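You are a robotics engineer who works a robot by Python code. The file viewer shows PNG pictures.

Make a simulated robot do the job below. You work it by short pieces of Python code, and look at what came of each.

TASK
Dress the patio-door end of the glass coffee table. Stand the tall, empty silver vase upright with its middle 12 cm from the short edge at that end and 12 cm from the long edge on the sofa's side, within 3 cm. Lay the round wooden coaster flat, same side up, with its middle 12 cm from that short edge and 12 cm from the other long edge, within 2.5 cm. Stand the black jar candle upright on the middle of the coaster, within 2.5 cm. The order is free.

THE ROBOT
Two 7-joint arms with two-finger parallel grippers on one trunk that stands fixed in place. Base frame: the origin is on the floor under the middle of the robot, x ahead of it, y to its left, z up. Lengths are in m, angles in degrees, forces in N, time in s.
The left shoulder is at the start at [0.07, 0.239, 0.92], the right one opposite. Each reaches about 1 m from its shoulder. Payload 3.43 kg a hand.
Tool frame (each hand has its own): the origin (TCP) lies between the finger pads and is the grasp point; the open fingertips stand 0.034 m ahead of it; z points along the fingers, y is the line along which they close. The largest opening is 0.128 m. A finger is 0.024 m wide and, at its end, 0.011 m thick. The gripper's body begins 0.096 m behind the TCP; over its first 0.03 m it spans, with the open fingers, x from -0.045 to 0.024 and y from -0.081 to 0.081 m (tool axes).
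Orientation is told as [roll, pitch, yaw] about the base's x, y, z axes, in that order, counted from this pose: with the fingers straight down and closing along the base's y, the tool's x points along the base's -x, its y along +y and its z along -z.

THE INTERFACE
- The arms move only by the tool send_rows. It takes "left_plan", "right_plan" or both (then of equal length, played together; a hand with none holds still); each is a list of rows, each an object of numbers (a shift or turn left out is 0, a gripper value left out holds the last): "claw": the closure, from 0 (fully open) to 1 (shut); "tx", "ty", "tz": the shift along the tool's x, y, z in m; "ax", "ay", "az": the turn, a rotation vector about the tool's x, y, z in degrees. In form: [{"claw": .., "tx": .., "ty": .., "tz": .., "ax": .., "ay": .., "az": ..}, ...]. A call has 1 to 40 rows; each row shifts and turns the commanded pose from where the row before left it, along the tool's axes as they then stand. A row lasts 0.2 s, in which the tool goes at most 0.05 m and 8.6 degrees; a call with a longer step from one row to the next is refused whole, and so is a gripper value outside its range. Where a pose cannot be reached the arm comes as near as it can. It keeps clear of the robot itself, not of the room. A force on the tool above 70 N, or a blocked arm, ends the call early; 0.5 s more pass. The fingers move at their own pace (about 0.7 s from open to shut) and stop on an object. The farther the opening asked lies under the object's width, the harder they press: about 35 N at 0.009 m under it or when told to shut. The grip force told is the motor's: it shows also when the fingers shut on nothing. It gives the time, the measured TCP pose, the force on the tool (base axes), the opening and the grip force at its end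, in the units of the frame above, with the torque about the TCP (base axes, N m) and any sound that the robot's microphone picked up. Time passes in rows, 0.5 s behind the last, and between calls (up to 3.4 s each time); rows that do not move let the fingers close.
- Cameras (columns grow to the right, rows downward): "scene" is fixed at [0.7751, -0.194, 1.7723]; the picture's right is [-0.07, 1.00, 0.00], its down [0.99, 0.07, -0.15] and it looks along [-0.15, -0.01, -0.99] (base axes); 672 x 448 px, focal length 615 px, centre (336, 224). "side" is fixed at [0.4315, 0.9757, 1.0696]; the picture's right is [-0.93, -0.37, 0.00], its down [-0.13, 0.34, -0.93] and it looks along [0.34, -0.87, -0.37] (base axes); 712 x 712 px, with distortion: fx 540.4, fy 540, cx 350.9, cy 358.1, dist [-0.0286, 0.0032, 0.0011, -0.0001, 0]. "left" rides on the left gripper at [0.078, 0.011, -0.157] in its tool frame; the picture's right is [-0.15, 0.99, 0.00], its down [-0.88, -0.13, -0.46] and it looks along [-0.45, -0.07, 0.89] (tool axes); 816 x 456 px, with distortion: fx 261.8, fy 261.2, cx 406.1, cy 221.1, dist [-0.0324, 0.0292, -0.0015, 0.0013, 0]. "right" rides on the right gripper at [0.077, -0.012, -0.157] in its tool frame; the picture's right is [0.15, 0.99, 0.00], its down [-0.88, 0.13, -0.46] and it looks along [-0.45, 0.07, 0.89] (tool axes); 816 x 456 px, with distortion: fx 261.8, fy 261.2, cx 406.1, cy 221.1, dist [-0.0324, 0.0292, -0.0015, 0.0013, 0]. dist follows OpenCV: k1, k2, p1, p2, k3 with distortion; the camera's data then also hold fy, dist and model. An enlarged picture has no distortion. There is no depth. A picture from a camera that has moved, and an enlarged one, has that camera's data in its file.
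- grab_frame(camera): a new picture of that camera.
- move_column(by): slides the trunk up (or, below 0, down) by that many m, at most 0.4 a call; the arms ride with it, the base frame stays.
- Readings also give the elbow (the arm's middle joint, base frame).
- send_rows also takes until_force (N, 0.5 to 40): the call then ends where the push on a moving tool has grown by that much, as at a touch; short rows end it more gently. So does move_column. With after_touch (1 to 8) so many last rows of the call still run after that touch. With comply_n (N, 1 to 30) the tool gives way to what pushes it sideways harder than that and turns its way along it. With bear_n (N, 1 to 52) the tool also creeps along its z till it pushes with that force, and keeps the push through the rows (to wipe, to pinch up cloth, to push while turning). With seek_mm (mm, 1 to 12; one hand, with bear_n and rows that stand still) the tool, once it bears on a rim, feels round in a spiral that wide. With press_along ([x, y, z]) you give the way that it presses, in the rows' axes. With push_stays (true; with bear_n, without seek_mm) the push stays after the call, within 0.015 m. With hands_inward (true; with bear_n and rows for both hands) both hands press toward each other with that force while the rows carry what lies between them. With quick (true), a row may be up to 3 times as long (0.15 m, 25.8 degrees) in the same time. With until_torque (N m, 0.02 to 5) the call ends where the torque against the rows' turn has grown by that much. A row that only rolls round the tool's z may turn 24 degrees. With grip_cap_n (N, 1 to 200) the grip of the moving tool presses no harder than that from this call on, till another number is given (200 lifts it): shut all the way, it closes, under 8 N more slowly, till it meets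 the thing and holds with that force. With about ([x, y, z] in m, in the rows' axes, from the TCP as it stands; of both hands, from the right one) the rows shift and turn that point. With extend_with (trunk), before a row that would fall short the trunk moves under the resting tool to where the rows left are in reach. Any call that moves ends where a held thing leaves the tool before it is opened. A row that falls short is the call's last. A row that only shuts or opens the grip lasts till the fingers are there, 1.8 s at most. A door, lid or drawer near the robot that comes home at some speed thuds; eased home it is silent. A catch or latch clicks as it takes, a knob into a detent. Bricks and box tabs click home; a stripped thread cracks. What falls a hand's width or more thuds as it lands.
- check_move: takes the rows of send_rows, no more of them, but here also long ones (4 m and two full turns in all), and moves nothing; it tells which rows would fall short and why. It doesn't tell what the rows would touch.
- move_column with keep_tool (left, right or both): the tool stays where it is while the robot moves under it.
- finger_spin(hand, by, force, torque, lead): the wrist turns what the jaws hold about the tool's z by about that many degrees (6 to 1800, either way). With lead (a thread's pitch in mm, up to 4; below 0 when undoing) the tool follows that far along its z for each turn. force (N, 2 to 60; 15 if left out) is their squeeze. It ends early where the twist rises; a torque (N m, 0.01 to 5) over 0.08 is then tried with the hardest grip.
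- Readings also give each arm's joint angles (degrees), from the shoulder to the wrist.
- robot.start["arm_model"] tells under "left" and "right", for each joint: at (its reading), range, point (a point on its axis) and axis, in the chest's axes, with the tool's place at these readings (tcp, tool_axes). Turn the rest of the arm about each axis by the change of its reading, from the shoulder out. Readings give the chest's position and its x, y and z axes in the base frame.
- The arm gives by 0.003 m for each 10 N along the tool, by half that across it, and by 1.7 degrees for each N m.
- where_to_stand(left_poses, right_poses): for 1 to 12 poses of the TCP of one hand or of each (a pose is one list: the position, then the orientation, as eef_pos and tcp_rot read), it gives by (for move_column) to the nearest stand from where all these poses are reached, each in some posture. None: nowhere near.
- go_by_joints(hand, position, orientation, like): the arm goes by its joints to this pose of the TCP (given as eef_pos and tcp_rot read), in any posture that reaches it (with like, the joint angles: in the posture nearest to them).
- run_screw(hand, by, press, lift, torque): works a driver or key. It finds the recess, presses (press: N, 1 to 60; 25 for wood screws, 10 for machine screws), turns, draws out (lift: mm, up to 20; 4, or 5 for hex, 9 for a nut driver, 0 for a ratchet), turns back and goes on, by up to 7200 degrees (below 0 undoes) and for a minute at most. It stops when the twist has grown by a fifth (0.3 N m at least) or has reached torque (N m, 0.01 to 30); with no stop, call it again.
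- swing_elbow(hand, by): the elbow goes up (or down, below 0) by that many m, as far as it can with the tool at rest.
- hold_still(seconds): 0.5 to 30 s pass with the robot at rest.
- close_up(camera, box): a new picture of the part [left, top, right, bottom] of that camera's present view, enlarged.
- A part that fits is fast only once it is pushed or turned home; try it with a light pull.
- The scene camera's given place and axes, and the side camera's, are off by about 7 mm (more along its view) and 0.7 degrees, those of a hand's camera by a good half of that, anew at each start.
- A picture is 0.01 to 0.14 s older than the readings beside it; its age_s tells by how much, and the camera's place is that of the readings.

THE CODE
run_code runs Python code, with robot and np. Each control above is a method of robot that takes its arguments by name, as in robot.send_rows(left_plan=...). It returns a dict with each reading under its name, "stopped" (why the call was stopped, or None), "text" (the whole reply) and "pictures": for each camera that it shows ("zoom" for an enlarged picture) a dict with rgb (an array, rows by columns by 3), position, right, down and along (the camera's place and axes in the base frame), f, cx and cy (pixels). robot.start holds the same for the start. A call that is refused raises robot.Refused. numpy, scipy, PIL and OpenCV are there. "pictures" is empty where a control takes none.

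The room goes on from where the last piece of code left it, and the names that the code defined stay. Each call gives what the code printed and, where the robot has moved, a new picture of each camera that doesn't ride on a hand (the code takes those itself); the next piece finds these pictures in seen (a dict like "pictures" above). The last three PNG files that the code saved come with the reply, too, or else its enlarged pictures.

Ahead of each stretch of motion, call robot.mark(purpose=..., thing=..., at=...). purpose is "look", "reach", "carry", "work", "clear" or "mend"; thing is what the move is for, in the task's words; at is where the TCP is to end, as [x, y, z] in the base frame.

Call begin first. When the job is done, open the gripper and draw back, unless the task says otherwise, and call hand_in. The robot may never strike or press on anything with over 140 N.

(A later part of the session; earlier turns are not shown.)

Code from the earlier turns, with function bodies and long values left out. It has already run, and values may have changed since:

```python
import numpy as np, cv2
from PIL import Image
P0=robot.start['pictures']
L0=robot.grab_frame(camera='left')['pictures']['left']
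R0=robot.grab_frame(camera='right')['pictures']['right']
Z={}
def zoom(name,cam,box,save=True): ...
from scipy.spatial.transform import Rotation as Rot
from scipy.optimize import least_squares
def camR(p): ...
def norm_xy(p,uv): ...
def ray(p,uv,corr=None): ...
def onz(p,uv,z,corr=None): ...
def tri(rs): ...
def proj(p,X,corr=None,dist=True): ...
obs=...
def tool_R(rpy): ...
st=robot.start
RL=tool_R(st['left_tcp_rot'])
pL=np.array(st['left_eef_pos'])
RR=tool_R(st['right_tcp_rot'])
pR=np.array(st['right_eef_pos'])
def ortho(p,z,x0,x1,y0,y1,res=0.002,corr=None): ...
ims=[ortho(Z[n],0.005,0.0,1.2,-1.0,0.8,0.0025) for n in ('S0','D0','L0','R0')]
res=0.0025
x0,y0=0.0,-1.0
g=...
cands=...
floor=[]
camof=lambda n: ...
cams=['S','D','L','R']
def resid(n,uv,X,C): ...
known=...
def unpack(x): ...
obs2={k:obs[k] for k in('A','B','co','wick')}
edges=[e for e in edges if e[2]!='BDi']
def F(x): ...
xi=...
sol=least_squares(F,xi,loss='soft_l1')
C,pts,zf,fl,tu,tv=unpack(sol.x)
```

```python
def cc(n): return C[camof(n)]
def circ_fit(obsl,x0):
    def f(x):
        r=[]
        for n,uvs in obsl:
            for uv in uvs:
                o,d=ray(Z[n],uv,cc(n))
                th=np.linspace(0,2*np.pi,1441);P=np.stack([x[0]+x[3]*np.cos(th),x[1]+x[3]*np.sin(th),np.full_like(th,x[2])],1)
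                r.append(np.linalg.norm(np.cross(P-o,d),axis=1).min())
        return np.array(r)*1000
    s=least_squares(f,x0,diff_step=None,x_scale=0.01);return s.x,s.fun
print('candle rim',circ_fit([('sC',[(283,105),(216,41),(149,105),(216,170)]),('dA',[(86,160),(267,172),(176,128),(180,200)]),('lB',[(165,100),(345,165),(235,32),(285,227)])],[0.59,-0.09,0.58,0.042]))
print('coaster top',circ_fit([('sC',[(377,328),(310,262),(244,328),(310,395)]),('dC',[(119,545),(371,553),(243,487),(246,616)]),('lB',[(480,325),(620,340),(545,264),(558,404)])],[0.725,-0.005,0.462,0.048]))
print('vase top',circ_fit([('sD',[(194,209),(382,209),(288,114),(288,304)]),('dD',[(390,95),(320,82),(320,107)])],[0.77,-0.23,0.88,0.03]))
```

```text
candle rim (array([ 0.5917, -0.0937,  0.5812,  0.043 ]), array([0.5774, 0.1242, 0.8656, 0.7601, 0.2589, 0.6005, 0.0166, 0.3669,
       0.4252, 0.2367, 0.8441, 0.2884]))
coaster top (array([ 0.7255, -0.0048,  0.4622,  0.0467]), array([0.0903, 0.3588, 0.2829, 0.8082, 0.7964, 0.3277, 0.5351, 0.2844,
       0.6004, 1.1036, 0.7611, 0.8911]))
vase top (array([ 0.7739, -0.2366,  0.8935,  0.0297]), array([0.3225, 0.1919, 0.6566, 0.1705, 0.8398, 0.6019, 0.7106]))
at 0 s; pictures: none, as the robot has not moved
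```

```python
vase=np.array([0.7739,-0.2366]);cand=np.array([0.5917,-0.0937]);coas=np.array([0.7255,-0.0048])
def sil(n,uv,c):
    o,d=ray(Z[n],uv,cc(n));t=((c-o[:2])@d[:2])/(d[:2]@d[:2]);q=o+t*d
    return round(q[2],4),round(float(np.cross(d[:2]/np.linalg.norm(d[:2]),q[:2]-c)),4)
for uv in [(390,97),(400,190),(408,255),(423,400),(437,520),(444,660),(177,345),(160,440),(143,520),(125,660)]: print('dD',uv,sil('dD',uv,vase))
for uv in [(128,10),(122,80),(127,200),(132,290),(487,10),(487,80),(474,200),(460,300)]: print('dC',uv,sil('dC',uv,vase))
def front(n,uv,c,r):
    o,d=ray(Z[n],uv,cc(n));dd=d[:2];oc=o[:2]-c;a=dd@dd;b=2*oc@dd;k=oc@oc-r*r
    t=(-b-np.sqrt(b*b-4*a*k))/(2*a);return o+t*d
print('coaster bottom',front('dC',(245,664),coas,0.047),front('dC',(245,664),coas,0.045))
print('candle bottom',front('dA',(160,417),cand,0.042),front('dA',(160,447),cand,0.042))
print([sil('dA',uv,cand) for uv in [(75,370),(245,370),(86,170),(266,180)]])
print('vase bottom',[front('dC',(305,378),vase,r) for r in(0.05,0.06,0.07)])
A=pts['A'];B=pts['B']
tc=A+0.12*tu+0.12*tv; tvs=B+0.12*tu-0.12*tv
print('coaster target',tc,'vase target',tvs)
for k,p in dict(vase=vase,cand=cand,coas=coas).items(): print(k,(p-A[:2])@tu[:2],(p-A[:2])@tv[:2])
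zoom('dE','side',[420,380,510,470]);zoom('dF','side',[230,90,470,330])
```

```text
dD (390, 97) (np.float64(0.893), -0.0306)
dD (400, 190) (np.float64(0.8576), -0.0363)
dD (408, 255) (np.float64(0.8325), -0.0407)
dD (423, 400) (np.float64(0.7751), -0.0498)
dD (437, 520) (np.float64(0.7263), -0.0581)
dD (444, 660) (np.float64(0.6674), -0.0643)
dD (177, 345) (np.float64(0.7946), 0.0488)
dD (160, 440) (np.float64(0.7558), 0.0546)
dD (143, 520) (np.float64(0.7225), 0.0607)
dD (125, 660) (np.float64(0.6627), 0.0668)
dC (128, 10) (np.float64(0.583), 0.0763)
dC (122, 80) (np.float64(0.551), 0.0783)
dC (127, 200) (np.float64(0.495), 0.0752)
dC (132, 290) (np.float64(0.4518), 0.0722)
dC (487, 10) (np.float64(0.5894), -0.0738)
dC (487, 80) (np.float64(0.558), -0.0756)
dC (474, 200) (np.float64(0.5024), -0.0734)
dC (460, 300) (np.float64(0.4545), -0.0702)
coaster bottom [0.7105 0.0397 0.4429] [0.711  0.0378 0.4416]
candle bottom [ 0.582  -0.0528  0.4635] [ 0.5808 -0.0531  0.4466]
[(np.float64(0.4615), 0.0405), (np.float64(0.4727), -0.0431), (np.float64(0.5735), 0.0425), (np.float64(0.5776), -0.0435)]
vase bottom [array([ 0.7561, -0.1899,  0.4367]), array([ 0.7534, -0.1802,  0.442 ]), array([ 0.7508, -0.1705,  0.4472])]
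coaster target [ 0.5332 -0.2453  0.4422] vase target [ 0.698  -0.4097  0.4422]
vase 0.2961602700726179 0.2842907088657217
cand 0.2686547419533118 0.05437616838844336
coas 0.42608811345344605 0.08631961119132125
dE (712, 712, 3) 4253.0 -544.0 -172.1
dF (712, 712, 3) 1583.6 358.5 794.2
at 0 s; pictures: dE.png, dF.png
```

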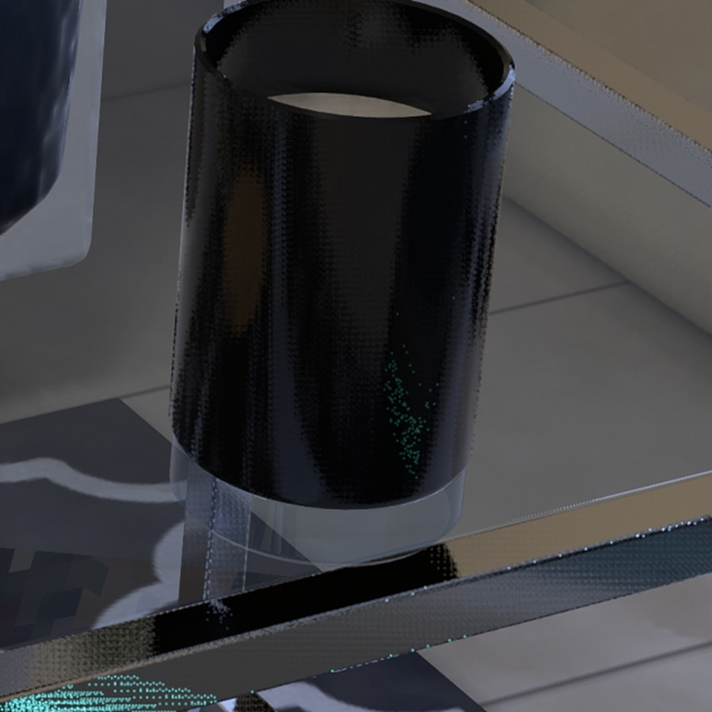

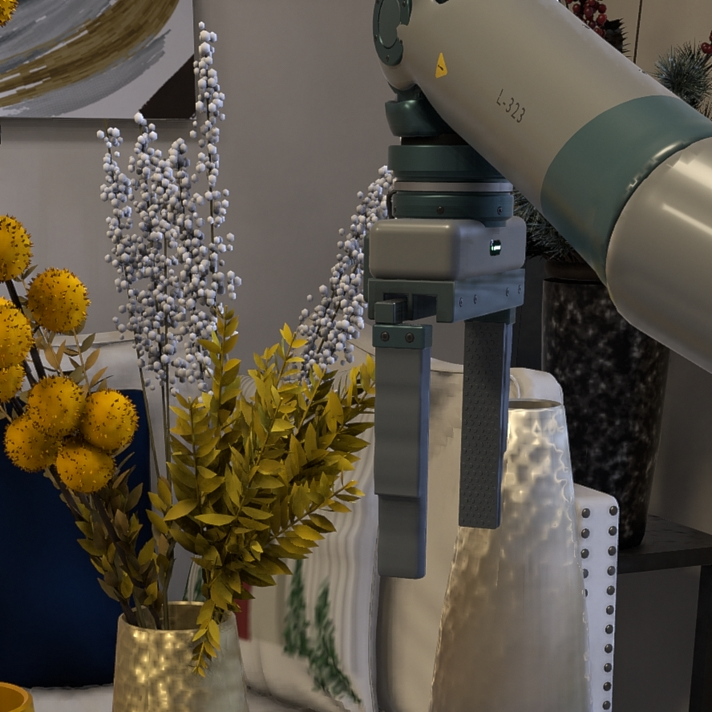

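```python
from scipy.spatial.transform import Slerp
from scipy.interpolate import CubicSpline, PchipInterpolator
S=Z['S0']
print('door',[onz(S,uv,0.0,C['S']) for uv in [(85,157),(190,72),(285,5),(83,170),(0,235)]])
print('door side',[onz(Z['D0'],uv,0.0,C['D']) for uv in [(565,452),(650,508)]])
for nm,uv in dict(leaf1=(398,358),leaf2=(473,358),leaf3=(527,382),white=(285,388),white2=(230,430)).items():
    print(nm,[onz(S,uv,z,C['S']) for z in (0.8,0.9,1.0)])
for nm,a in dict(leaf1=(398,358),leaf2=(473,358),leaf3=(527,382)).items():
    print(nm,[(b,tri([ray(S,a,C['S']),ray(Z['dF'],b,C['D'])])) for b in [(228,308),(288,325),(372,360),(362,490),(200,675)]])
state=dict(robot.start)
def cur(h): return np.array(state[h+'_eef_pos'],float),tool_R(state[h+'_tcp_rot'])
def rows_from(p0,R0,Ps,Rs,claws=None):
    rows=[];p,R=p0,R0
    for i,(q,Q) in enumerate(zip(Ps,Rs)):
        t=R.T@(q-p);a=np.degrees(Rot.from_matrix(R.T@Q).as_rotvec())
        r=dict(tx=float(t[0]),ty=float(t[1]),tz=float(t[2]),ax=float(a[0]),ay=float(a[1]),az=float(a[2]))
        if claws is not None and claws[i] is not None: r['claw']=float(claws[i])
        rows.append(r);p,R=q,Q
    return rows
def path(h,wps,vmax=0.035,wmax=6.5,n=None,claw=None,start=None):
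    """wps: list of (pos,rpy). smooth path through them, eased at both ends"""
    p0,R0=start or cur(h)
    P=[p0]+[np.array(w[0],float) for w in wps];Rs=[R0]+[tool_R(w[1]) for w in wps]
    d=[max(np.linalg.norm(P[i+1]-P[i])/vmax,np.degrees(Rot.from_matrix(Rs[i].T@Rs[i+1]).magnitude())/wmax,1e-3) for i in range(len(wps))]
    s=np.r_[0,np.cumsum(d)]
    fp=PchipInterpolator(s,np.array(P));rv=np.array([Rot.from_matrix(R0.T@R).as_rotvec() for R in Rs]);fr=PchipInterpolator(s,rv)
    N=n or int(np.ceil(s[-1]))+2
    while True:
        w=np.minimum(1,np.minimum(np.arange(N)+0.8,N-np.arange(N)-0.3)/2.5);t=np.cumsum(w)/w.sum()*s[-1]
        Ps=fp(t);Qs=[R0@Rot.from_rotvec(v).as_matrix() for v in fr(t)]
        cl=None if claw is None else [claw]*N
        rows=rows_from(p0,R0,Ps,Qs,cl)
        ok=all(np.linalg.norm([r['tx'],r['ty'],r['tz']])<0.049 and np.linalg.norm([r['ax'],r['ay'],r['az']])<8.4 for r in rows)
        if ok: return rows
        N+=1
def show(r):
    state.update({k:v for k,v in r.items() if k not in('pictures',)});print(r['text'])
gv=np.array([*vase,0.857]);pv=np.array([*tvs[:2],0.857])
for pit in (-45,-60,-75):
    o=[0,pit,15];zt=tool_R(o)[:,2]
    rows=path('right',[(gv-0.11*zt,o),(gv,o),(gv+[0,0,.03],o),(pv+[0,0,.03],[0,pit,-5]),(pv,[0,pit,-5])],vmax=0.045,wmax=8)
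    r=robot.check_move(right_plan=rows);print(pit,len(rows),r)
```

```text
door [array([ 0.3784, -0.9813,  0.    ]), array([ 0.089 , -0.7055, -0.    ]), array([-0.1516, -0.4419,  0.    ]), array([ 0.4179, -0.9813,  0.    ]), array([ 0.6304, -1.1916,  0.    ])]
door side [array([ 0.3219, -0.9316,  0.    ]), array([ 0.0598, -0.6742,  0.    ])]
leaf1 [array([ 0.8323, -0.1015,  0.8   ]), array([ 0.8268, -0.1119,  0.9   ]), array([ 0.8214, -0.1223,  1.    ])]
leaf2 [array([0.822 , 0.0134, 0.8   ]), array([ 0.8177, -0.0089,  0.9   ]), array([ 0.8133, -0.0312,  1.    ])]
leaf3 [array([0.8506, 0.0975, 0.8   ]), array([0.8432, 0.0665, 0.9   ]), array([0.8359, 0.0355, 1.    ])]
white [array([ 0.8923, -0.2699,  0.8   ]), array([ 0.8807, -0.2629,  0.9   ]), array([ 0.869 , -0.2559,  1.    ])]
white2 [array([ 0.9611, -0.3465,  0.8   ]), array([ 0.9423, -0.3315,  0.9   ]), array([ 0.9236, -0.3166,  1.    ])]
leaf1 [((228, 308), (array([ 0.8829, -0.0898,  0.9667]), [0.066, 0.066])), ((288, 325), (array([ 0.8648, -0.0997,  0.957 ]), [0.0447, 0.0447])), ((372, 360), (array([ 0.838 , -0.1106,  0.9359]), [0.014, 0.014])), ((362, 490), (array([ 0.8423, -0.1014,  0.8446]), [0.0133, 0.0133])), ((200, 675), (array([ 0.8984, -0.0617,  0.7046]), [0.0676, 0.0676]))]
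leaf2 [((228, 308), (array([ 0.8591, -0.0029,  0.9735]), [0.0495, 0.0495])), ((288, 325), (array([ 0.842 , -0.0111,  0.9656]), [0.0297, 0.0297])), ((372, 360), (array([ 0.8166, -0.0191,  0.9475]), [0.0011, 0.0011])), ((362, 490), (array([ 0.8184, -0.0015,  0.8655]), [0.0008, 0.0008])), ((200, 675), (array([0.8663, 0.0474, 0.7398]), [0.0461, 0.0461]))]
leaf3 [((228, 308), (array([0.8595, 0.0535, 0.9796]), [0.0244, 0.0244])), ((288, 325), (array([0.8429, 0.0462, 0.9732]), [0.0054, 0.0054])), ((372, 360), (array([0.8183, 0.0401, 0.9576]), [0.022, 0.022])), ((362, 490), (array([0.8201, 0.0625, 0.8813]), [0.026, 0.026])), ((200, 675), (array([0.8664, 0.1157, 0.7625]), [0.0144, 0.0144]))]
-45 22 {'stopped': None, 'text': 'every row is in reach', 'every row is in reach': '', 'pictures': {}}
-60 27 {'stopped': None, 'text': 'every row is in reach', 'every row is in reach': '', 'pictures': {}}
-75 30 {'stopped': None, 'text': 'every row is in reach', 'every row is in reach': '', 'pictures': {}}
at 0 s; pictures: scene, side
```

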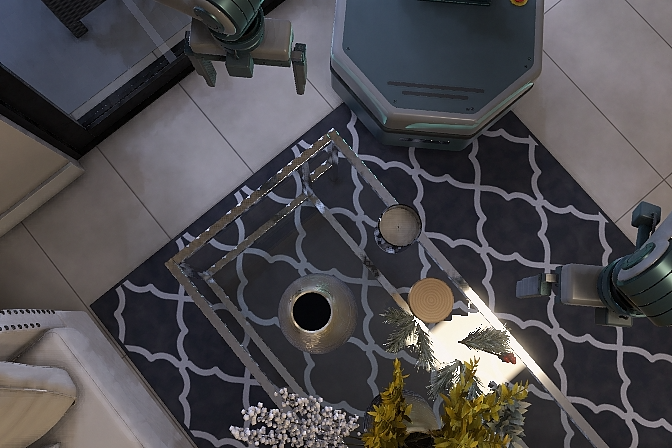

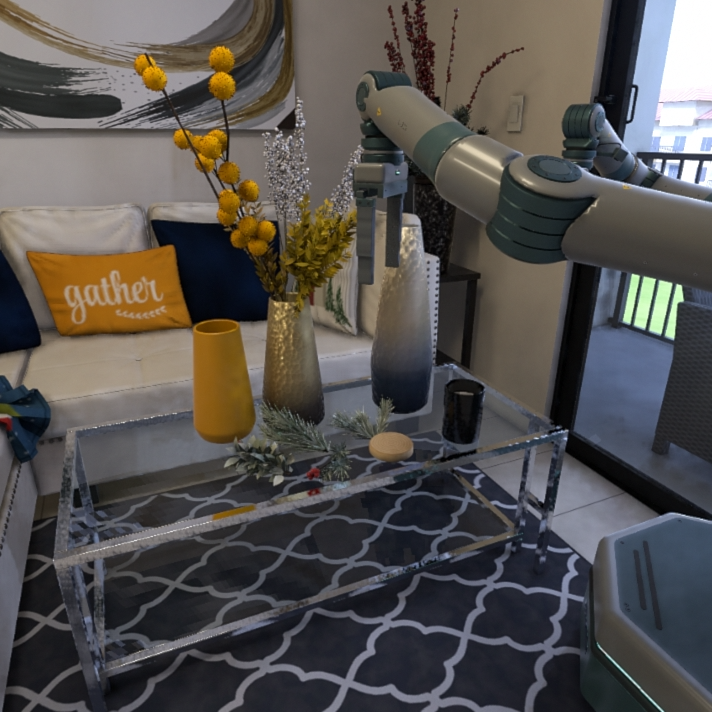

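```python
AM=robot.start['arm_model']
def fk(h,q,stt=None):
    stt=stt or state;m=AM[h];R=np.eye(3);t=np.zeros(3);J=[]
    for i in range(7):
        a=np.array(m['axis'][i]);p=np.array(m['point'][i]);J.append(R@p+t)
        Ri=Rot.from_rotvec(a/np.linalg.norm(a)*np.radians(q[i]-m['at'][i])).as_matrix()
        t=R@(p-Ri@p)+t;R=R@Ri
    Rc=np.array(stt['chest axes']).T;pc=np.array(stt['chest position'])
    return pc+Rc@(R@np.array(m['tcp'])+t),Rc@R@np.array(m['tool_axes']).T,[pc+Rc@j for j in J]
def sim(h,rows,q=None):
    q=np.array(q if q is not None else state[h+'_joint angles'],float);p,R,_=fk(h,q);out=[]
    for r in rows:
        p=p+R@[r.get('tx',0),r.get('ty',0),r.get('tz',0)];R=R@Rot.from_rotvec(np.radians([r.get('ax',0),r.get('ay',0),r.get('az',0)])).as_matrix()
        def e(q):
            a,b,_=fk(h,q);return np.r_[p-a,0.3*Rot.from_matrix(R@b.T).as_rotvec()]
        for it in range(8):
            e0=e(q);Jm=np.array([(e0-e(q+np.eye(7)[i]*0.01))/0.01 for i in range(7)]).T
            q=q+np.linalg.pinv(Jm)@e0
        out.append((q.copy(),p.copy(),fk(h,q)[2]))
    return out
print(fk('right',state['right_joint angles'])[0],fk('right',state['right_joint angles'])[2][3])
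for pit in (-50,-65):
    o=[0,pit,10];zt=tool_R(o)[:,2];o2=[0,pit,-10]
    rows=path('right',[(gv-0.11*zt,o),(gv,o),(gv+[0,0,.03],o),(pv+[0,0,.03],o2),(pv,o2),(pv+[-0.07,0,0.08],o2)],vmax=0.045,wmax=8)
    for q,p,J in sim('right',rows)[::3]: print(pit,q.round(0),p.round(3),'elbow',J[3].round(3),round((J[3][0]+J[3][1]+.61)/1.414,3))
gc=np.array([*coas,0.482]);pc_=np.array([*tc[:2],0.482]);gk=np.array([*cand,0.55]);pk=np.array([*tc[:2],0.57])
for pit,yaw,yaw2 in [(-15,-20,-40),(-10,-20,-45),(0,-20,-45)]:
    o=[0,pit,yaw];o2=[0,pit,yaw2]
    rows=path('left',[(gc+[-.02,0.01,.12],o),(gc,o),(gc+[-0.02,0,.17],o),(pc_+[0,0,.17],o2),(pc_,o2)],vmax=0.045,wmax=8)
    print(pit,len(rows),robot.check_move(left_plan=rows)['text'])
    if pit==-15:
        for q,p,J in sim('left',rows)[::3]: print(q.round(0),p.round(3),'elbow',J[3].round(3),'wrist',J[5].round(3))
```

```text
[ 0.4481 -0.3559  0.8661] [ 0.2848 -0.6086  0.9546]
-50 [  96.   63.  -64.  121.  -72.  114. -118.] [ 0.458 -0.351  0.871] elbow [ 0.288 -0.606  0.956] 0.206
-50 [  95.   59.  -62.  123.  -89.  103. -122.] [ 0.539 -0.311  0.897] elbow [ 0.312 -0.591  0.958] 0.234
-50 [  91.   56.  -62.  122. -108.   91. -126.] [ 0.622 -0.276  0.909] elbow [ 0.336 -0.575  0.942] 0.262
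-50 [  89.   50.  -64.  114. -118.   82. -130.] [ 0.699 -0.252  0.909] elbow [ 0.367 -0.548  0.927] 0.303
-50 [  84.   44.  -67.  101. -125.   74. -135.] [ 0.779 -0.236  0.853] elbow [ 0.4   -0.513  0.898] 0.351
-50 [  85.   43.  -67.   98. -124.   75. -136.] [ 0.789 -0.243  0.867] elbow [ 0.404 -0.509  0.906] 0.357
-50 [  85.   54.  -66.  106. -126.   80. -128.] [ 0.742 -0.35   0.868] elbow [ 0.345 -0.568  0.907] 0.274
-50 [  82.   60.  -66.  110. -128.   81. -124.] [ 0.717 -0.407  0.85 ] elbow [ 0.307 -0.596  0.901] 0.227
-50 [  84.   64.  -64.  116. -126.   84. -123.] [ 0.678 -0.407  0.872] elbow [ 0.287 -0.609  0.912] 0.204
-65 [  96.   64.  -64.  122.  -72.  114. -118.] [ 0.453 -0.352  0.868] elbow [ 0.284 -0.609  0.955] 0.201
-65 [  94.   65.  -61.  131.  -88.  101. -119.] [ 0.496 -0.325  0.879] elbow [ 0.275 -0.615  0.951] 0.191
-65 [  89.   65.  -61.  136. -108.   89. -119.] [ 0.551 -0.298  0.885] elbow [ 0.276 -0.615  0.932] 0.192
-65 [  83.   62.  -63.  135. -127.   79. -118.] [ 0.612 -0.275  0.886] elbow [ 0.294 -0.604  0.908] 0.212
-65 [  80.   57.  -64.  127. -138.   72. -120.] [ 0.677 -0.256  0.886] elbow [ 0.326 -0.582  0.889] 0.251
-65 [  78.   49.  -67.  112. -142.   65. -124.] [ 0.764 -0.239  0.855] elbow [ 0.369 -0.543  0.869] 0.308
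-65 [  80.   46.  -67.  106. -141.   63. -127.] [ 0.792 -0.236  0.867] elbow [ 0.384 -0.528  0.876] 0.33
-65 [  78.   55.  -66.  113. -143.   70. -121.] [ 0.754 -0.323  0.867] elbow [ 0.336 -0.573  0.879] 0.264
-65 [  77.   63.  -65.  117. -145.   74. -117.] [ 0.717 -0.407  0.868] elbow [ 0.286 -0.608  0.885] 0.203
-65 [  75.   66.  -65.  121. -147.   73. -114.] [ 0.699 -0.407  0.849] elbow [ 0.271 -0.616  0.879] 0.187
-65 [  82.   69.  -61.  127. -137.   81. -116.] [ 0.648 -0.407  0.92 ] elbow [ 0.252 -0.627  0.91 ] 0.166
-15 35 every row is in reach
[  96.   15.  -69.   60.   84. -113.   43.] [0.733 0.128 0.867] elbow [0.488 0.323 0.977] wrist [0.734 0.128 1.103]
[  89.   16.  -70.   72.   79. -103.   44.] [0.726 0.079 0.788] elbow [0.49  0.331 0.922] wrist [0.701 0.086 1.023]
[ 81.  16. -74.  79.  72. -93.  43.] [0.721 0.037 0.698] elbow [0.488 0.326 0.866] wrist [0.678 0.053 0.93 ]
[ 75.  14. -77.  78.  65. -85.  42.] [0.718 0.011 0.606] elbow [0.48  0.313 0.814] wrist [0.666 0.032 0.835]
[ 67.  10. -81.  67.  59. -75.  38.] [ 0.729 -0.001  0.493] elbow [0.467 0.283 0.759] wrist [0.676 0.02  0.722]
[ 68.   9. -81.  66.  60. -74.  37.] [ 0.734 -0.003  0.496] elbow [0.468 0.278 0.761] wrist [0.681 0.018 0.725]
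[ 76.  12. -77.  76.  65. -86.  42.] [ 0.723 -0.003  0.623] elbow [0.485 0.3   0.824] wrist [0.671 0.019 0.852]
[ 76.  10. -77.  82.  65. -88.  46.] [ 0.684 -0.041  0.633] elbow [0.487 0.286 0.824] wrist [ 0.633 -0.016  0.862]
[ 76.  -0. -79.  85.  65. -89.  50.] [ 0.606 -0.153  0.635] elbow [0.487 0.208 0.82 ] wrist [ 0.56  -0.12   0.864]
[ 76. -10. -81.  82.  64. -89.  50.] [ 0.55  -0.238  0.637] elbow [0.475 0.135 0.821] wrist [ 0.508 -0.199  0.865]
[ 72. -10. -84.  81.  61. -86.  49.] [ 0.546 -0.243  0.594] elbow [0.467 0.132 0.797] wrist [ 0.504 -0.204  0.823]
[ 64. -11. -90.  73.  55. -77.  46.] [ 0.543 -0.244  0.479] elbow [0.443 0.128 0.738] wrist [ 0.501 -0.204  0.708]
-10 35 every row is in reach
0 35 every row is in reach
at 0 s; pictures: scene, side
```

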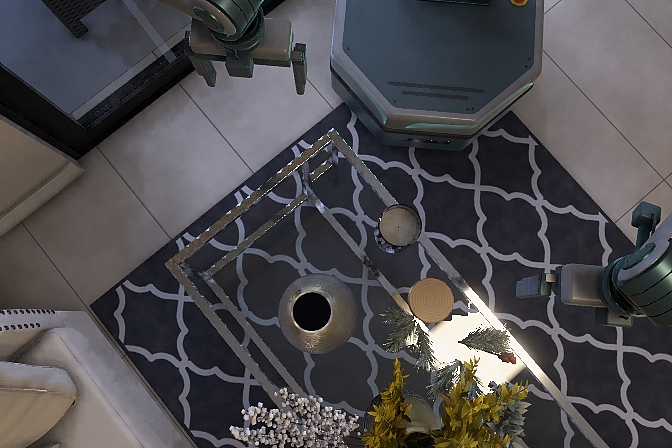

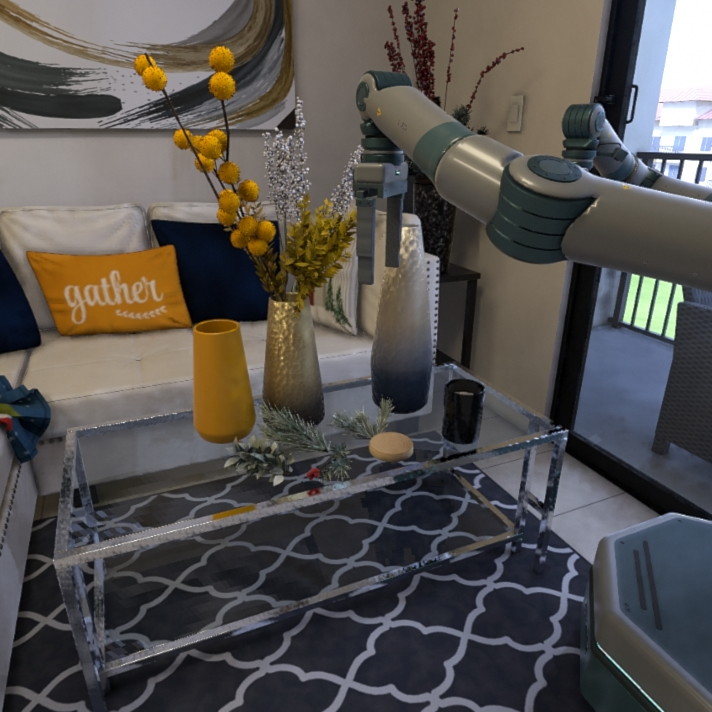

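```python
gv=np.array([*vase,0.850]);ov=[0,-57,10];zt=tool_R(ov)[:,2]
robot.mark(purpose='reach',thing='tall silver vase',at=[float(a) for a in gv])
rows=path('right',[(gv-0.095*zt,ov)],vmax=0.04,wmax=7,claw=0.0)
print(len(rows));r=robot.send_rows(right_plan=rows,until_force=None) if False else robot.send_rows(right_plan=rows)
show(r)
def overlay(p,circs,corr,name,scale=2):
    im=cv2.resize(p['rgb'],None,fx=scale,fy=scale,interpolation=cv2.INTER_CUBIC).copy()
    th=np.linspace(0,2*np.pi,48)
    for (x,y,z,rad) in circs:
        uv=proj(p,np.stack([x+rad*np.cos(th),y+rad*np.sin(th),np.full_like(th,z)],1),corr)*scale
        for u in uv:
            if np.all(np.abs(u)<1e4): cv2.circle(im,(int(round(u[0])),int(round(u[1]))),1,(255,0,0),-1)
    Image.fromarray(im).save(name)
R1=robot.grab_frame(camera='right')['pictures']['right']
overlay(R1,[(*vase,0.8935,0.03),(*vase,0.775,0.05),(*vase,0.555,0.077),(*cand,0.581,0.043),(*coas,0.462,0.047),(*A,0.003),(*B,0.003)],C['R'],'R1.png')
```

```text
11
time: 3.5
left_eef_pos: [0.7156, 0.1329, 0.8965]
left_tcp_rot: [0.4, -0.4, 0.2]
left_contact_force: [0.9, 0.7, 0.6]
left_moment: [0.01, 0.04, 0.01]
left_gripper_width: 0.1281
left_grasp_force: 0.0
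left_joint angles: [97.1, 15.1, -68.9, 58.1, 83.9, -114.0, 43.2]
left_elbow: [0.4843, 0.321, 0.983]
right_eef_pos: [0.6958, -0.251, 0.8988]
right_tcp_rot: [0.1, -57.2, 9.7]
right_contact_force: [1.2, 0.0, -0.3]
right_moment: [-0.01, 0.0, -0.03]
right_gripper_width: 0.1282
right_grasp_force: 0.1
right_joint angles: [87.8, 52.7, -71.6, 116.6, -128.8, 71.8, -124.0]
right_elbow: [0.353, -0.5623, 0.9183]
right joints allow a turn about the tool's z of: [340.0, -60.0]
trunk travel left (down, up): [-0.4, 0.54]
chest position: [-0.019, 0.0006, 0.9235]
chest axes: [[0.9998, 0.0, 0.0209], [0.0, 1.0, 0.0009], [-0.0209, -0.0009, 0.9998]]
at 4 s; pictures: scene, side, R1.png
```

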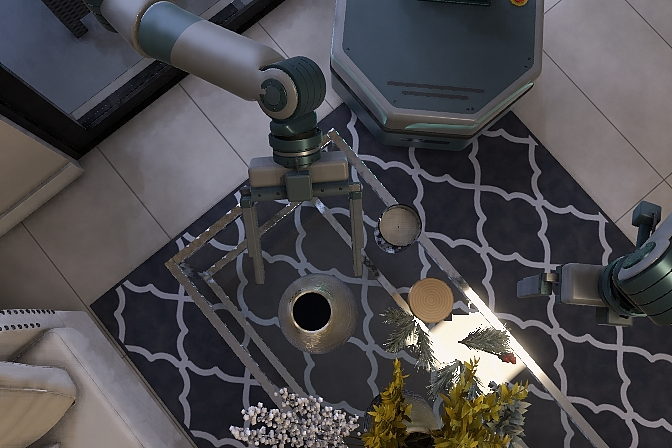

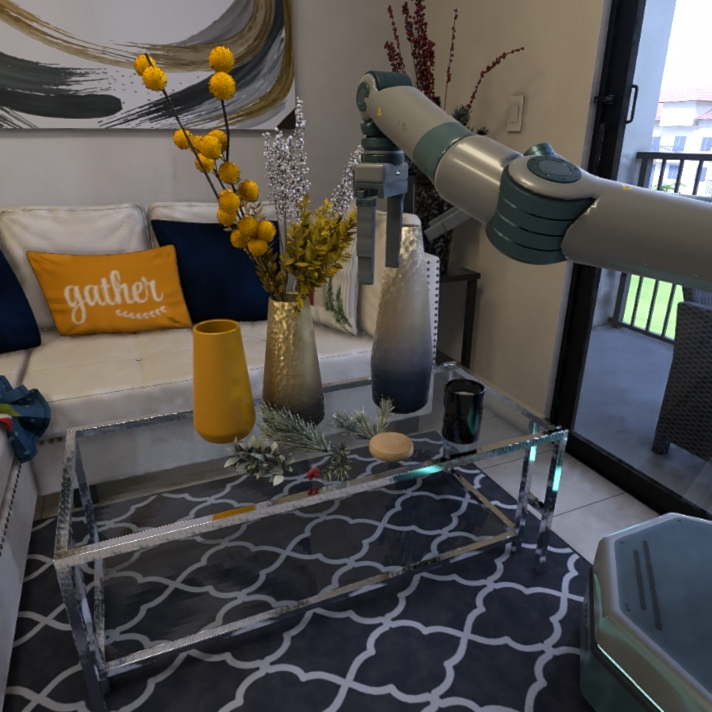

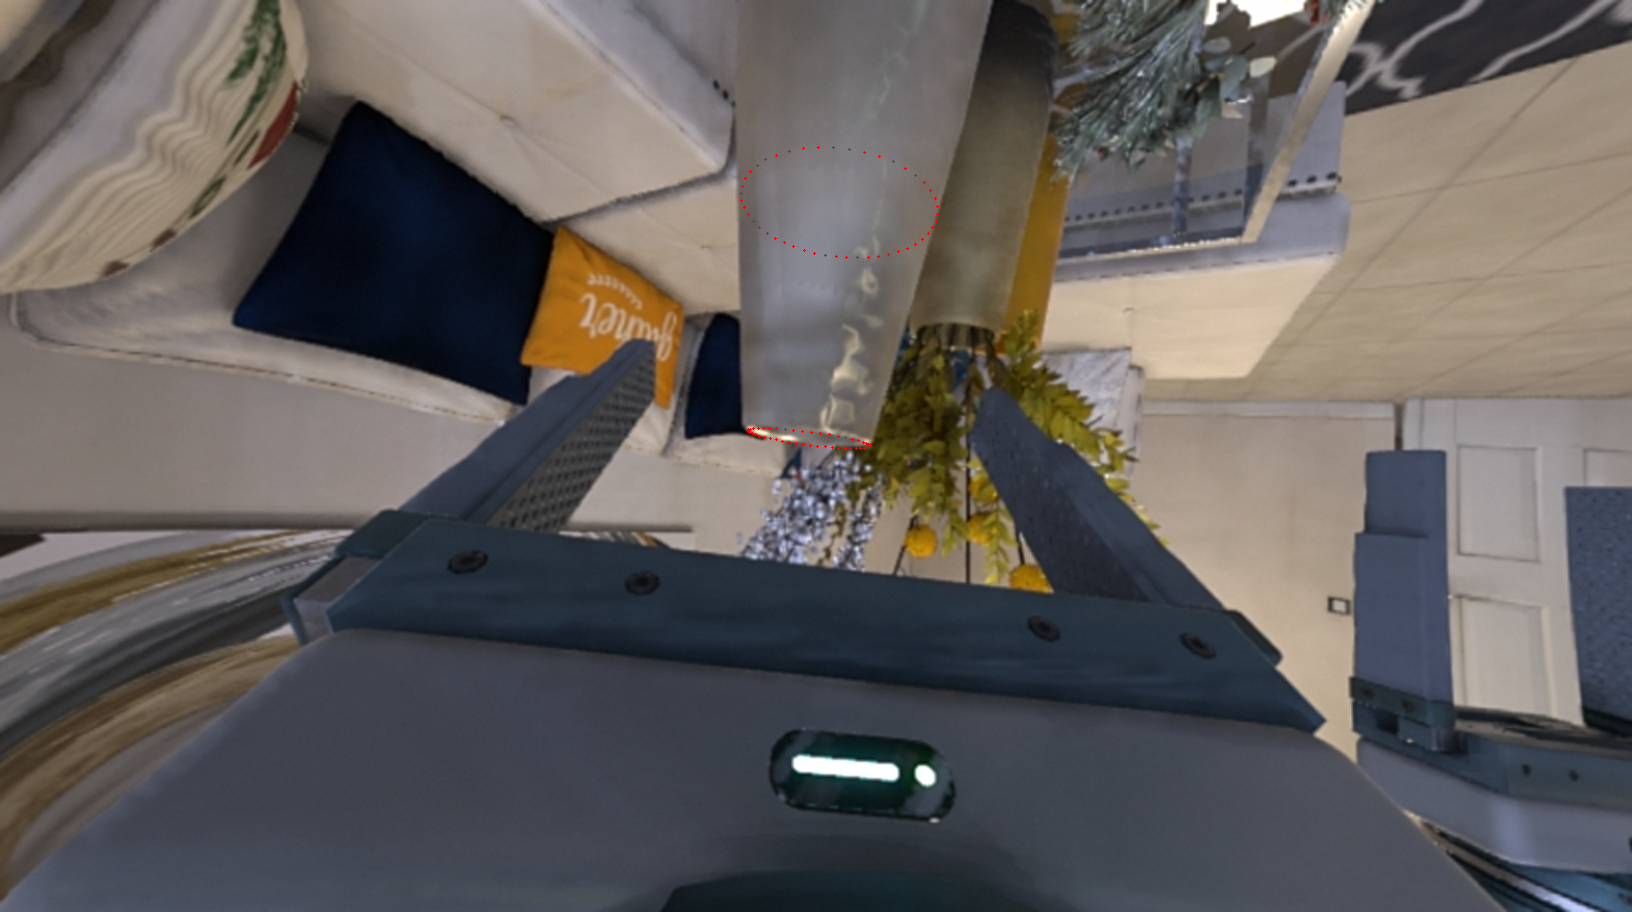

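```python
gv=np.array([vase[0]+0.002,vase[1]-0.0005,0.851])
rows=path('right',[(gv,ov)],vmax=0.028)
for r_ in rows[-2:]: r_['claw']=0.15
rows+=[dict(claw=0.3),dict(claw=0.42),dict(claw=1.0)]
r=robot.send_rows(right_plan=rows);show(r)
R2=robot.grab_frame(camera='right')['pictures']['right']
overlay(R2,[(*vase,0.8935,0.03),(*vase,0.775,0.05)],C['R'],'R2.png')
```

```text
time: 6.3
left_eef_pos: [0.7156, 0.1328, 0.8965]
left_tcp_rot: [0.4, -0.4, 0.2]
left_contact_force: [-0.2, 0.2, -0.6]
left_mean force: [-0.12, -0.18, -0.23]
left_moment: [0.03, 0.0, 0.01]
left_gripper_width: 0.1281
left_grasp_force: 0.1
left_joint angles: [97.1, 15.1, -68.9, 58.2, 83.9, -114.0, 43.3]
left_elbow: [0.4843, 0.321, 0.983]
right_eef_pos: [0.7772, -0.237, 0.8513]
right_tcp_rot: [-0.3, -56.6, 10.3]
right_contact_force: [-2.1, -1.1, 0.4]
right_mean force: [-0.26, -0.48, -0.07]
right_moment: [0.0, 0.04, 0.08]
right_gripper_width: 0.081
right_grasp_force: 35.0
right_joint angles: [83.8, 45.6, -73.9, 102.2, -132.8, 63.9, -128.9]
right_elbow: [0.393, -0.5233, 0.8964]
right joints allow a turn about the tool's z of: [350.0, -90.0]
trunk travel left (down, up): [-0.4, 0.54]
chest position: [-0.0184, 0.0001, 0.9252]
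chest axes: [[0.9998, -0.0001, 0.0207], [0.0001, 1.0, 0.0009], [-0.0207, -0.0009, 0.9998]]
at 6 s; pictures: scene, side, R2.png
```

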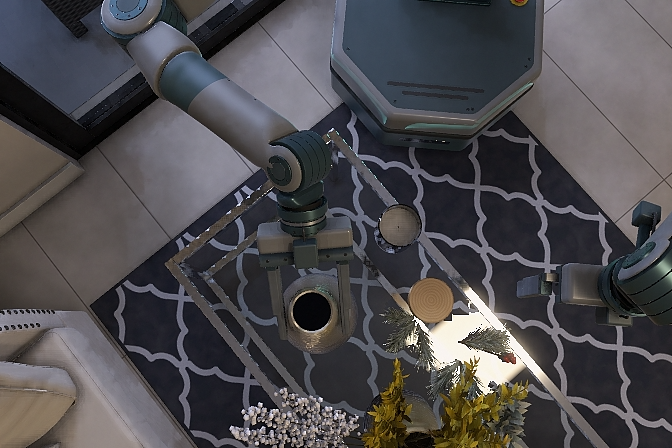

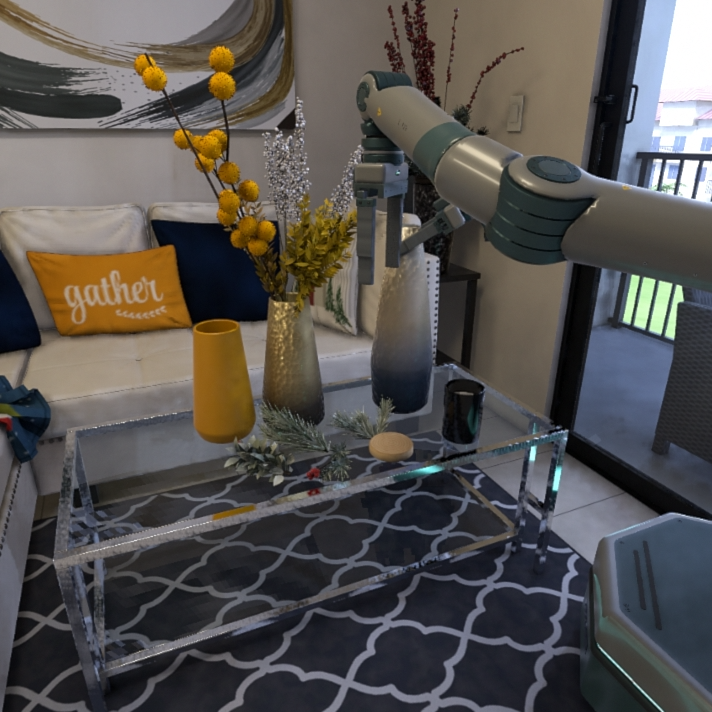

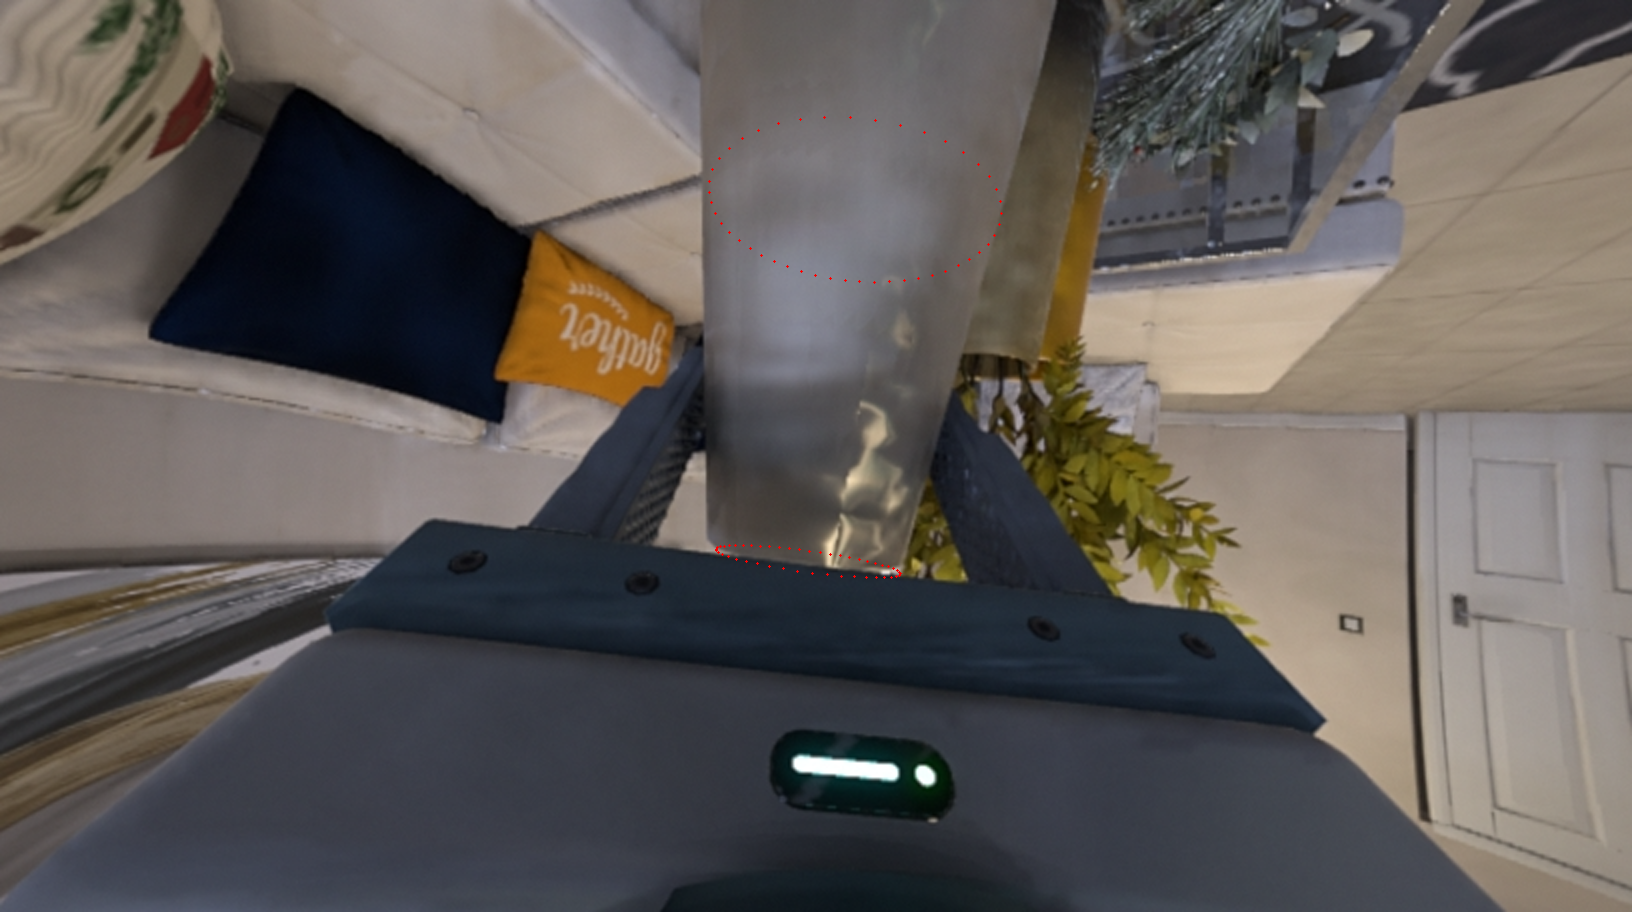

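```python
p0,R0_=cur('right');zg=p0[2]
ov2=[-0.3,-56.6,-5];pv=np.array([tvs[0]+0.003,tvs[1]-0.0012,zg])
robot.mark(purpose='carry',thing='tall silver vase',at=[float(a) for a in pv])
rows=path('right',[(p0+[-0.002,-0.004,0.03],state['right_tcp_rot'])],vmax=0.012)
r=robot.send_rows(right_plan=rows);show(r)
if r['stopped'] is None and r['right_gripper_width']>0.077 and r['right_contact_force'][2]<-2:
    rows=path('right',[(pv+[0,0,0.022],ov2)],vmax=0.02,wmax=3)
    print(len(rows));r=robot.send_rows(right_plan=rows);show(r)
```

```text
time: 8.4
left_eef_pos: [0.7148, 0.1331, 0.895]
left_tcp_rot: [0.5, -0.4, 0.2]
left_contact_force: [0.8, 0.3, -0.1]
left_moment: [0.0, 0.03, -0.02]
left_gripper_width: 0.1281
left_grasp_force: 0.1
left_joint angles: [97.2, 15.2, -68.8, 58.4, 84.0, -114.1, 43.5]
left_elbow: [0.4881, 0.3213, 0.9867]
right_eef_pos: [0.7749, -0.241, 0.8809]
right_tcp_rot: [-0.1, -56.7, 10.1]
right_contact_force: [0.8, 0.9, -17.6]
right_moment: [0.03, 0.11, -0.01]
right_gripper_width: 0.0806
right_grasp_force: 33.8
right_joint angles: [86.4, 45.9, -72.8, 102.1, -129.9, 65.7, -130.4]
right_elbow: [0.3897, -0.5239, 0.9115]
right joints allow a turn about the tool's z of: [350.0, -50.0]
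trunk travel left (down, up): [-0.4, 0.54]
chest position: [-0.0168, -0.0013, 0.9235]
chest axes: [[0.9998, 0.0, 0.0186], [0.0, 1.0, 0.0014], [-0.0186, -0.0014, 0.9998]]
12
time: 11.4
left_eef_pos: [0.7147, 0.1331, 0.8949]
left_tcp_rot: [0.5, -0.4, 0.2]
left_contact_force: [-0.3, -0.5, 0.9]
left_moment: [0.02, -0.03, 0.0]
left_gripper_width: 0.1281
left_grasp_force: 0.0
left_joint angles: [97.1, 15.2, -68.8, 58.4, 84.0, -114.0, 43.3]
left_elbow: [0.4882, 0.3199, 0.9839]
right_eef_pos: [0.701, -0.41, 0.8735]
right_tcp_rot: [0.0, -56.4, -5.0]
right_contact_force: [0.3, 0.3, -17.0]
right_moment: [0.07, 0.09, -0.02]
right_gripper_width: 0.0801
right_grasp_force: 32.2
right_joint angles: [83.9, 64.4, -70.4, 112.7, -131.5, 70.2, -124.4]
right_elbow: [0.2847, -0.6121, 0.9096]
right joints allow a turn about the tool's z of: [350.0, -50.0]
trunk travel left (down, up): [-0.4, 0.54]
chest position: [-0.0191, -0.0017, 0.9237]
chest axes: [[0.9998, 0.0, 0.0193], [0.0, 1.0, 0.0024], [-0.0193, -0.0024, 0.9998]]
at 11 s; pictures: scene, side
```

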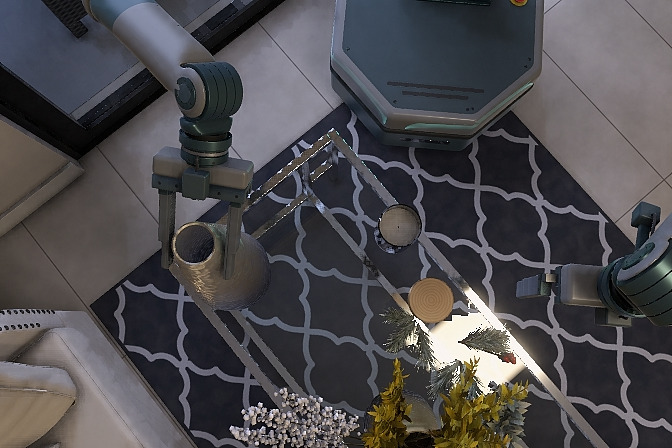

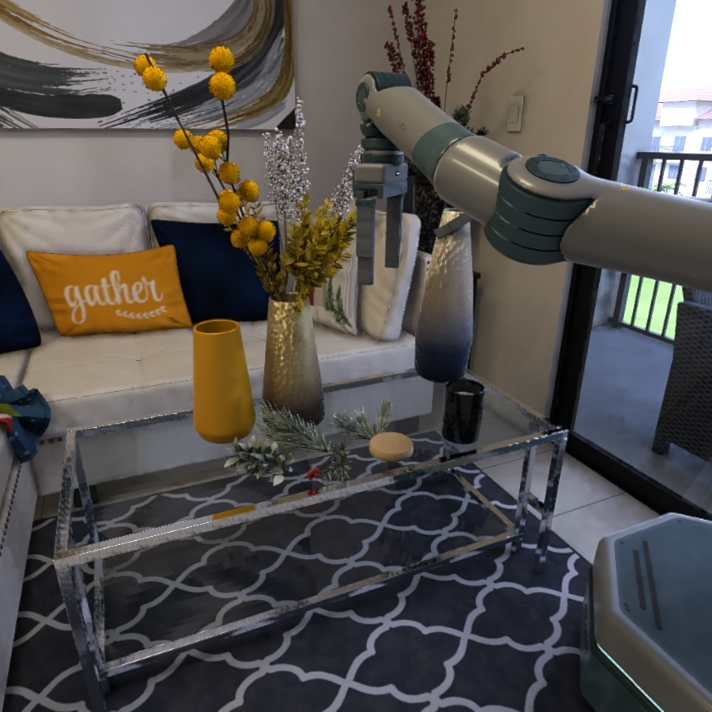

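```python
a=robot.close_up(camera='scene',box=[140,205,305,325])['pictures']['zoom'];b=robot.close_up(camera='side',box=[350,200,550,400])['pictures']['zoom']
def vcirc(c,dz): return [(*c,0.8935+dz,0.03),(*c,0.775+dz,0.05),(*c,0.555+dz,0.077),(*c,0.442+dz,0.06)]
overlay(a,vcirc(tvs[:2],0.02),C['S'],'a.png',1.5);overlay(b,vcirc(tvs[:2],0.02),C['D'],'b.png',1.3)
```

```text
at 11 s; pictures: a.png, b.png
```

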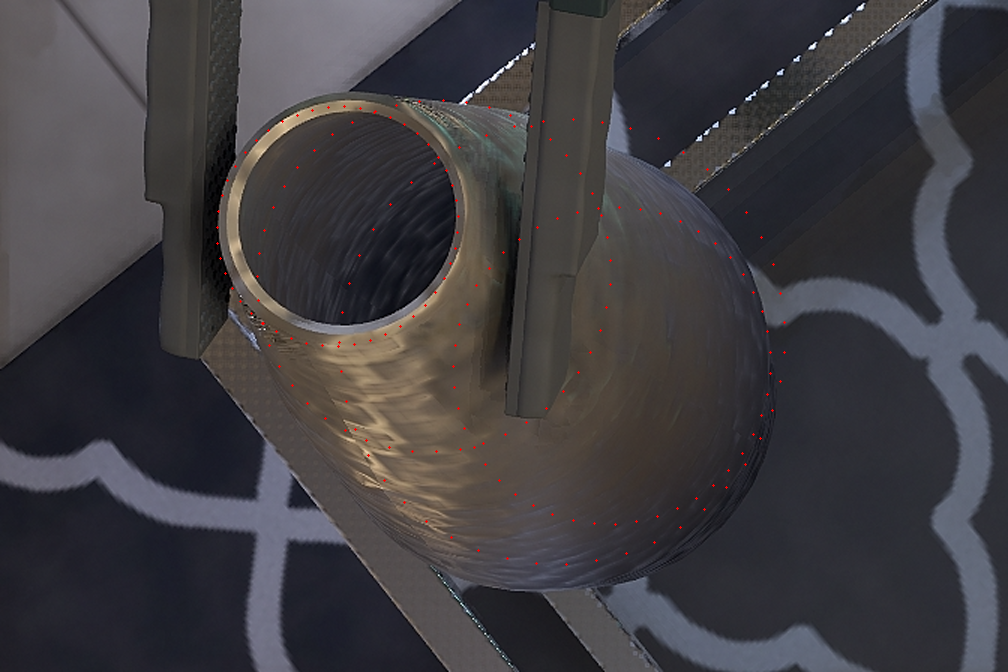

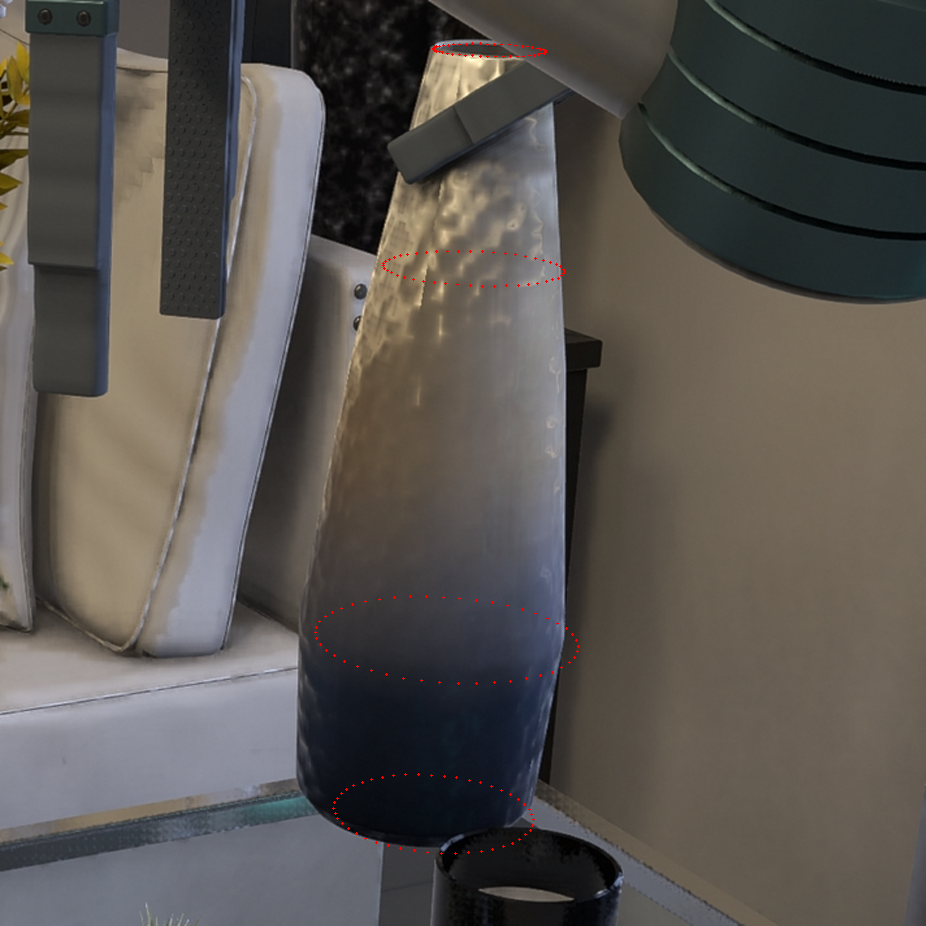

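```python
p0,R0_=cur('right')
dz=np.cumsum([0.005,0.007,0.005]+[0.0018]*8);dx=np.minimum(1,dz/0.017)*-0.005
Ps=[p0+[x,0,-z] for x,z in zip(dx,dz)]
r=robot.send_rows(right_plan=rows_from(p0,R0_,Ps,[R0_]*len(Ps)),until_force=11);show(r)
```

```text
time: 13.6
left_eef_pos: [0.7138, 0.1353, 0.8942]
left_tcp_rot: [0.5, -0.4, 0.1]
left_contact_force: [0.3, 0.5, 2.0]
left_moment: [0.0, 0.01, 0.01]
left_gripper_width: 0.1281
left_grasp_force: 0.1
left_joint angles: [97.0, 15.4, -68.8, 58.7, 84.0, -114.0, 43.4]
left_elbow: [0.4864, 0.326, 0.9822]
right_eef_pos: [0.694, -0.4096, 0.8558]
right_tcp_rot: [0.0, -56.7, -4.9]
right_contact_force: [1.4, -1.1, -6.1]
right_moment: [0.03, -0.06, 0.0]
right_gripper_width: 0.08
right_grasp_force: 31.6
right_joint angles: [81.8, 65.3, -70.8, 114.2, -133.7, 68.9, -122.8]
right_elbow: [0.2774, -0.6186, 0.8997]
right joints allow a turn about the tool's z of: [350.0, -50.0]
trunk travel left (down, up): [-0.401, 0.539]
chest position: [-0.0175, -0.0008, 0.9231]
chest axes: [[0.9998, 0.0, 0.0202], [0.0, 1.0, 0.0017], [-0.0202, -0.0017, 0.9998]]
stopped in row 8 (right hand): the force on the tool changed by as much as was asked; the commanded pose now lies on the row's line, as far along as the tool got
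at 14 s; pictures: scene, side
```

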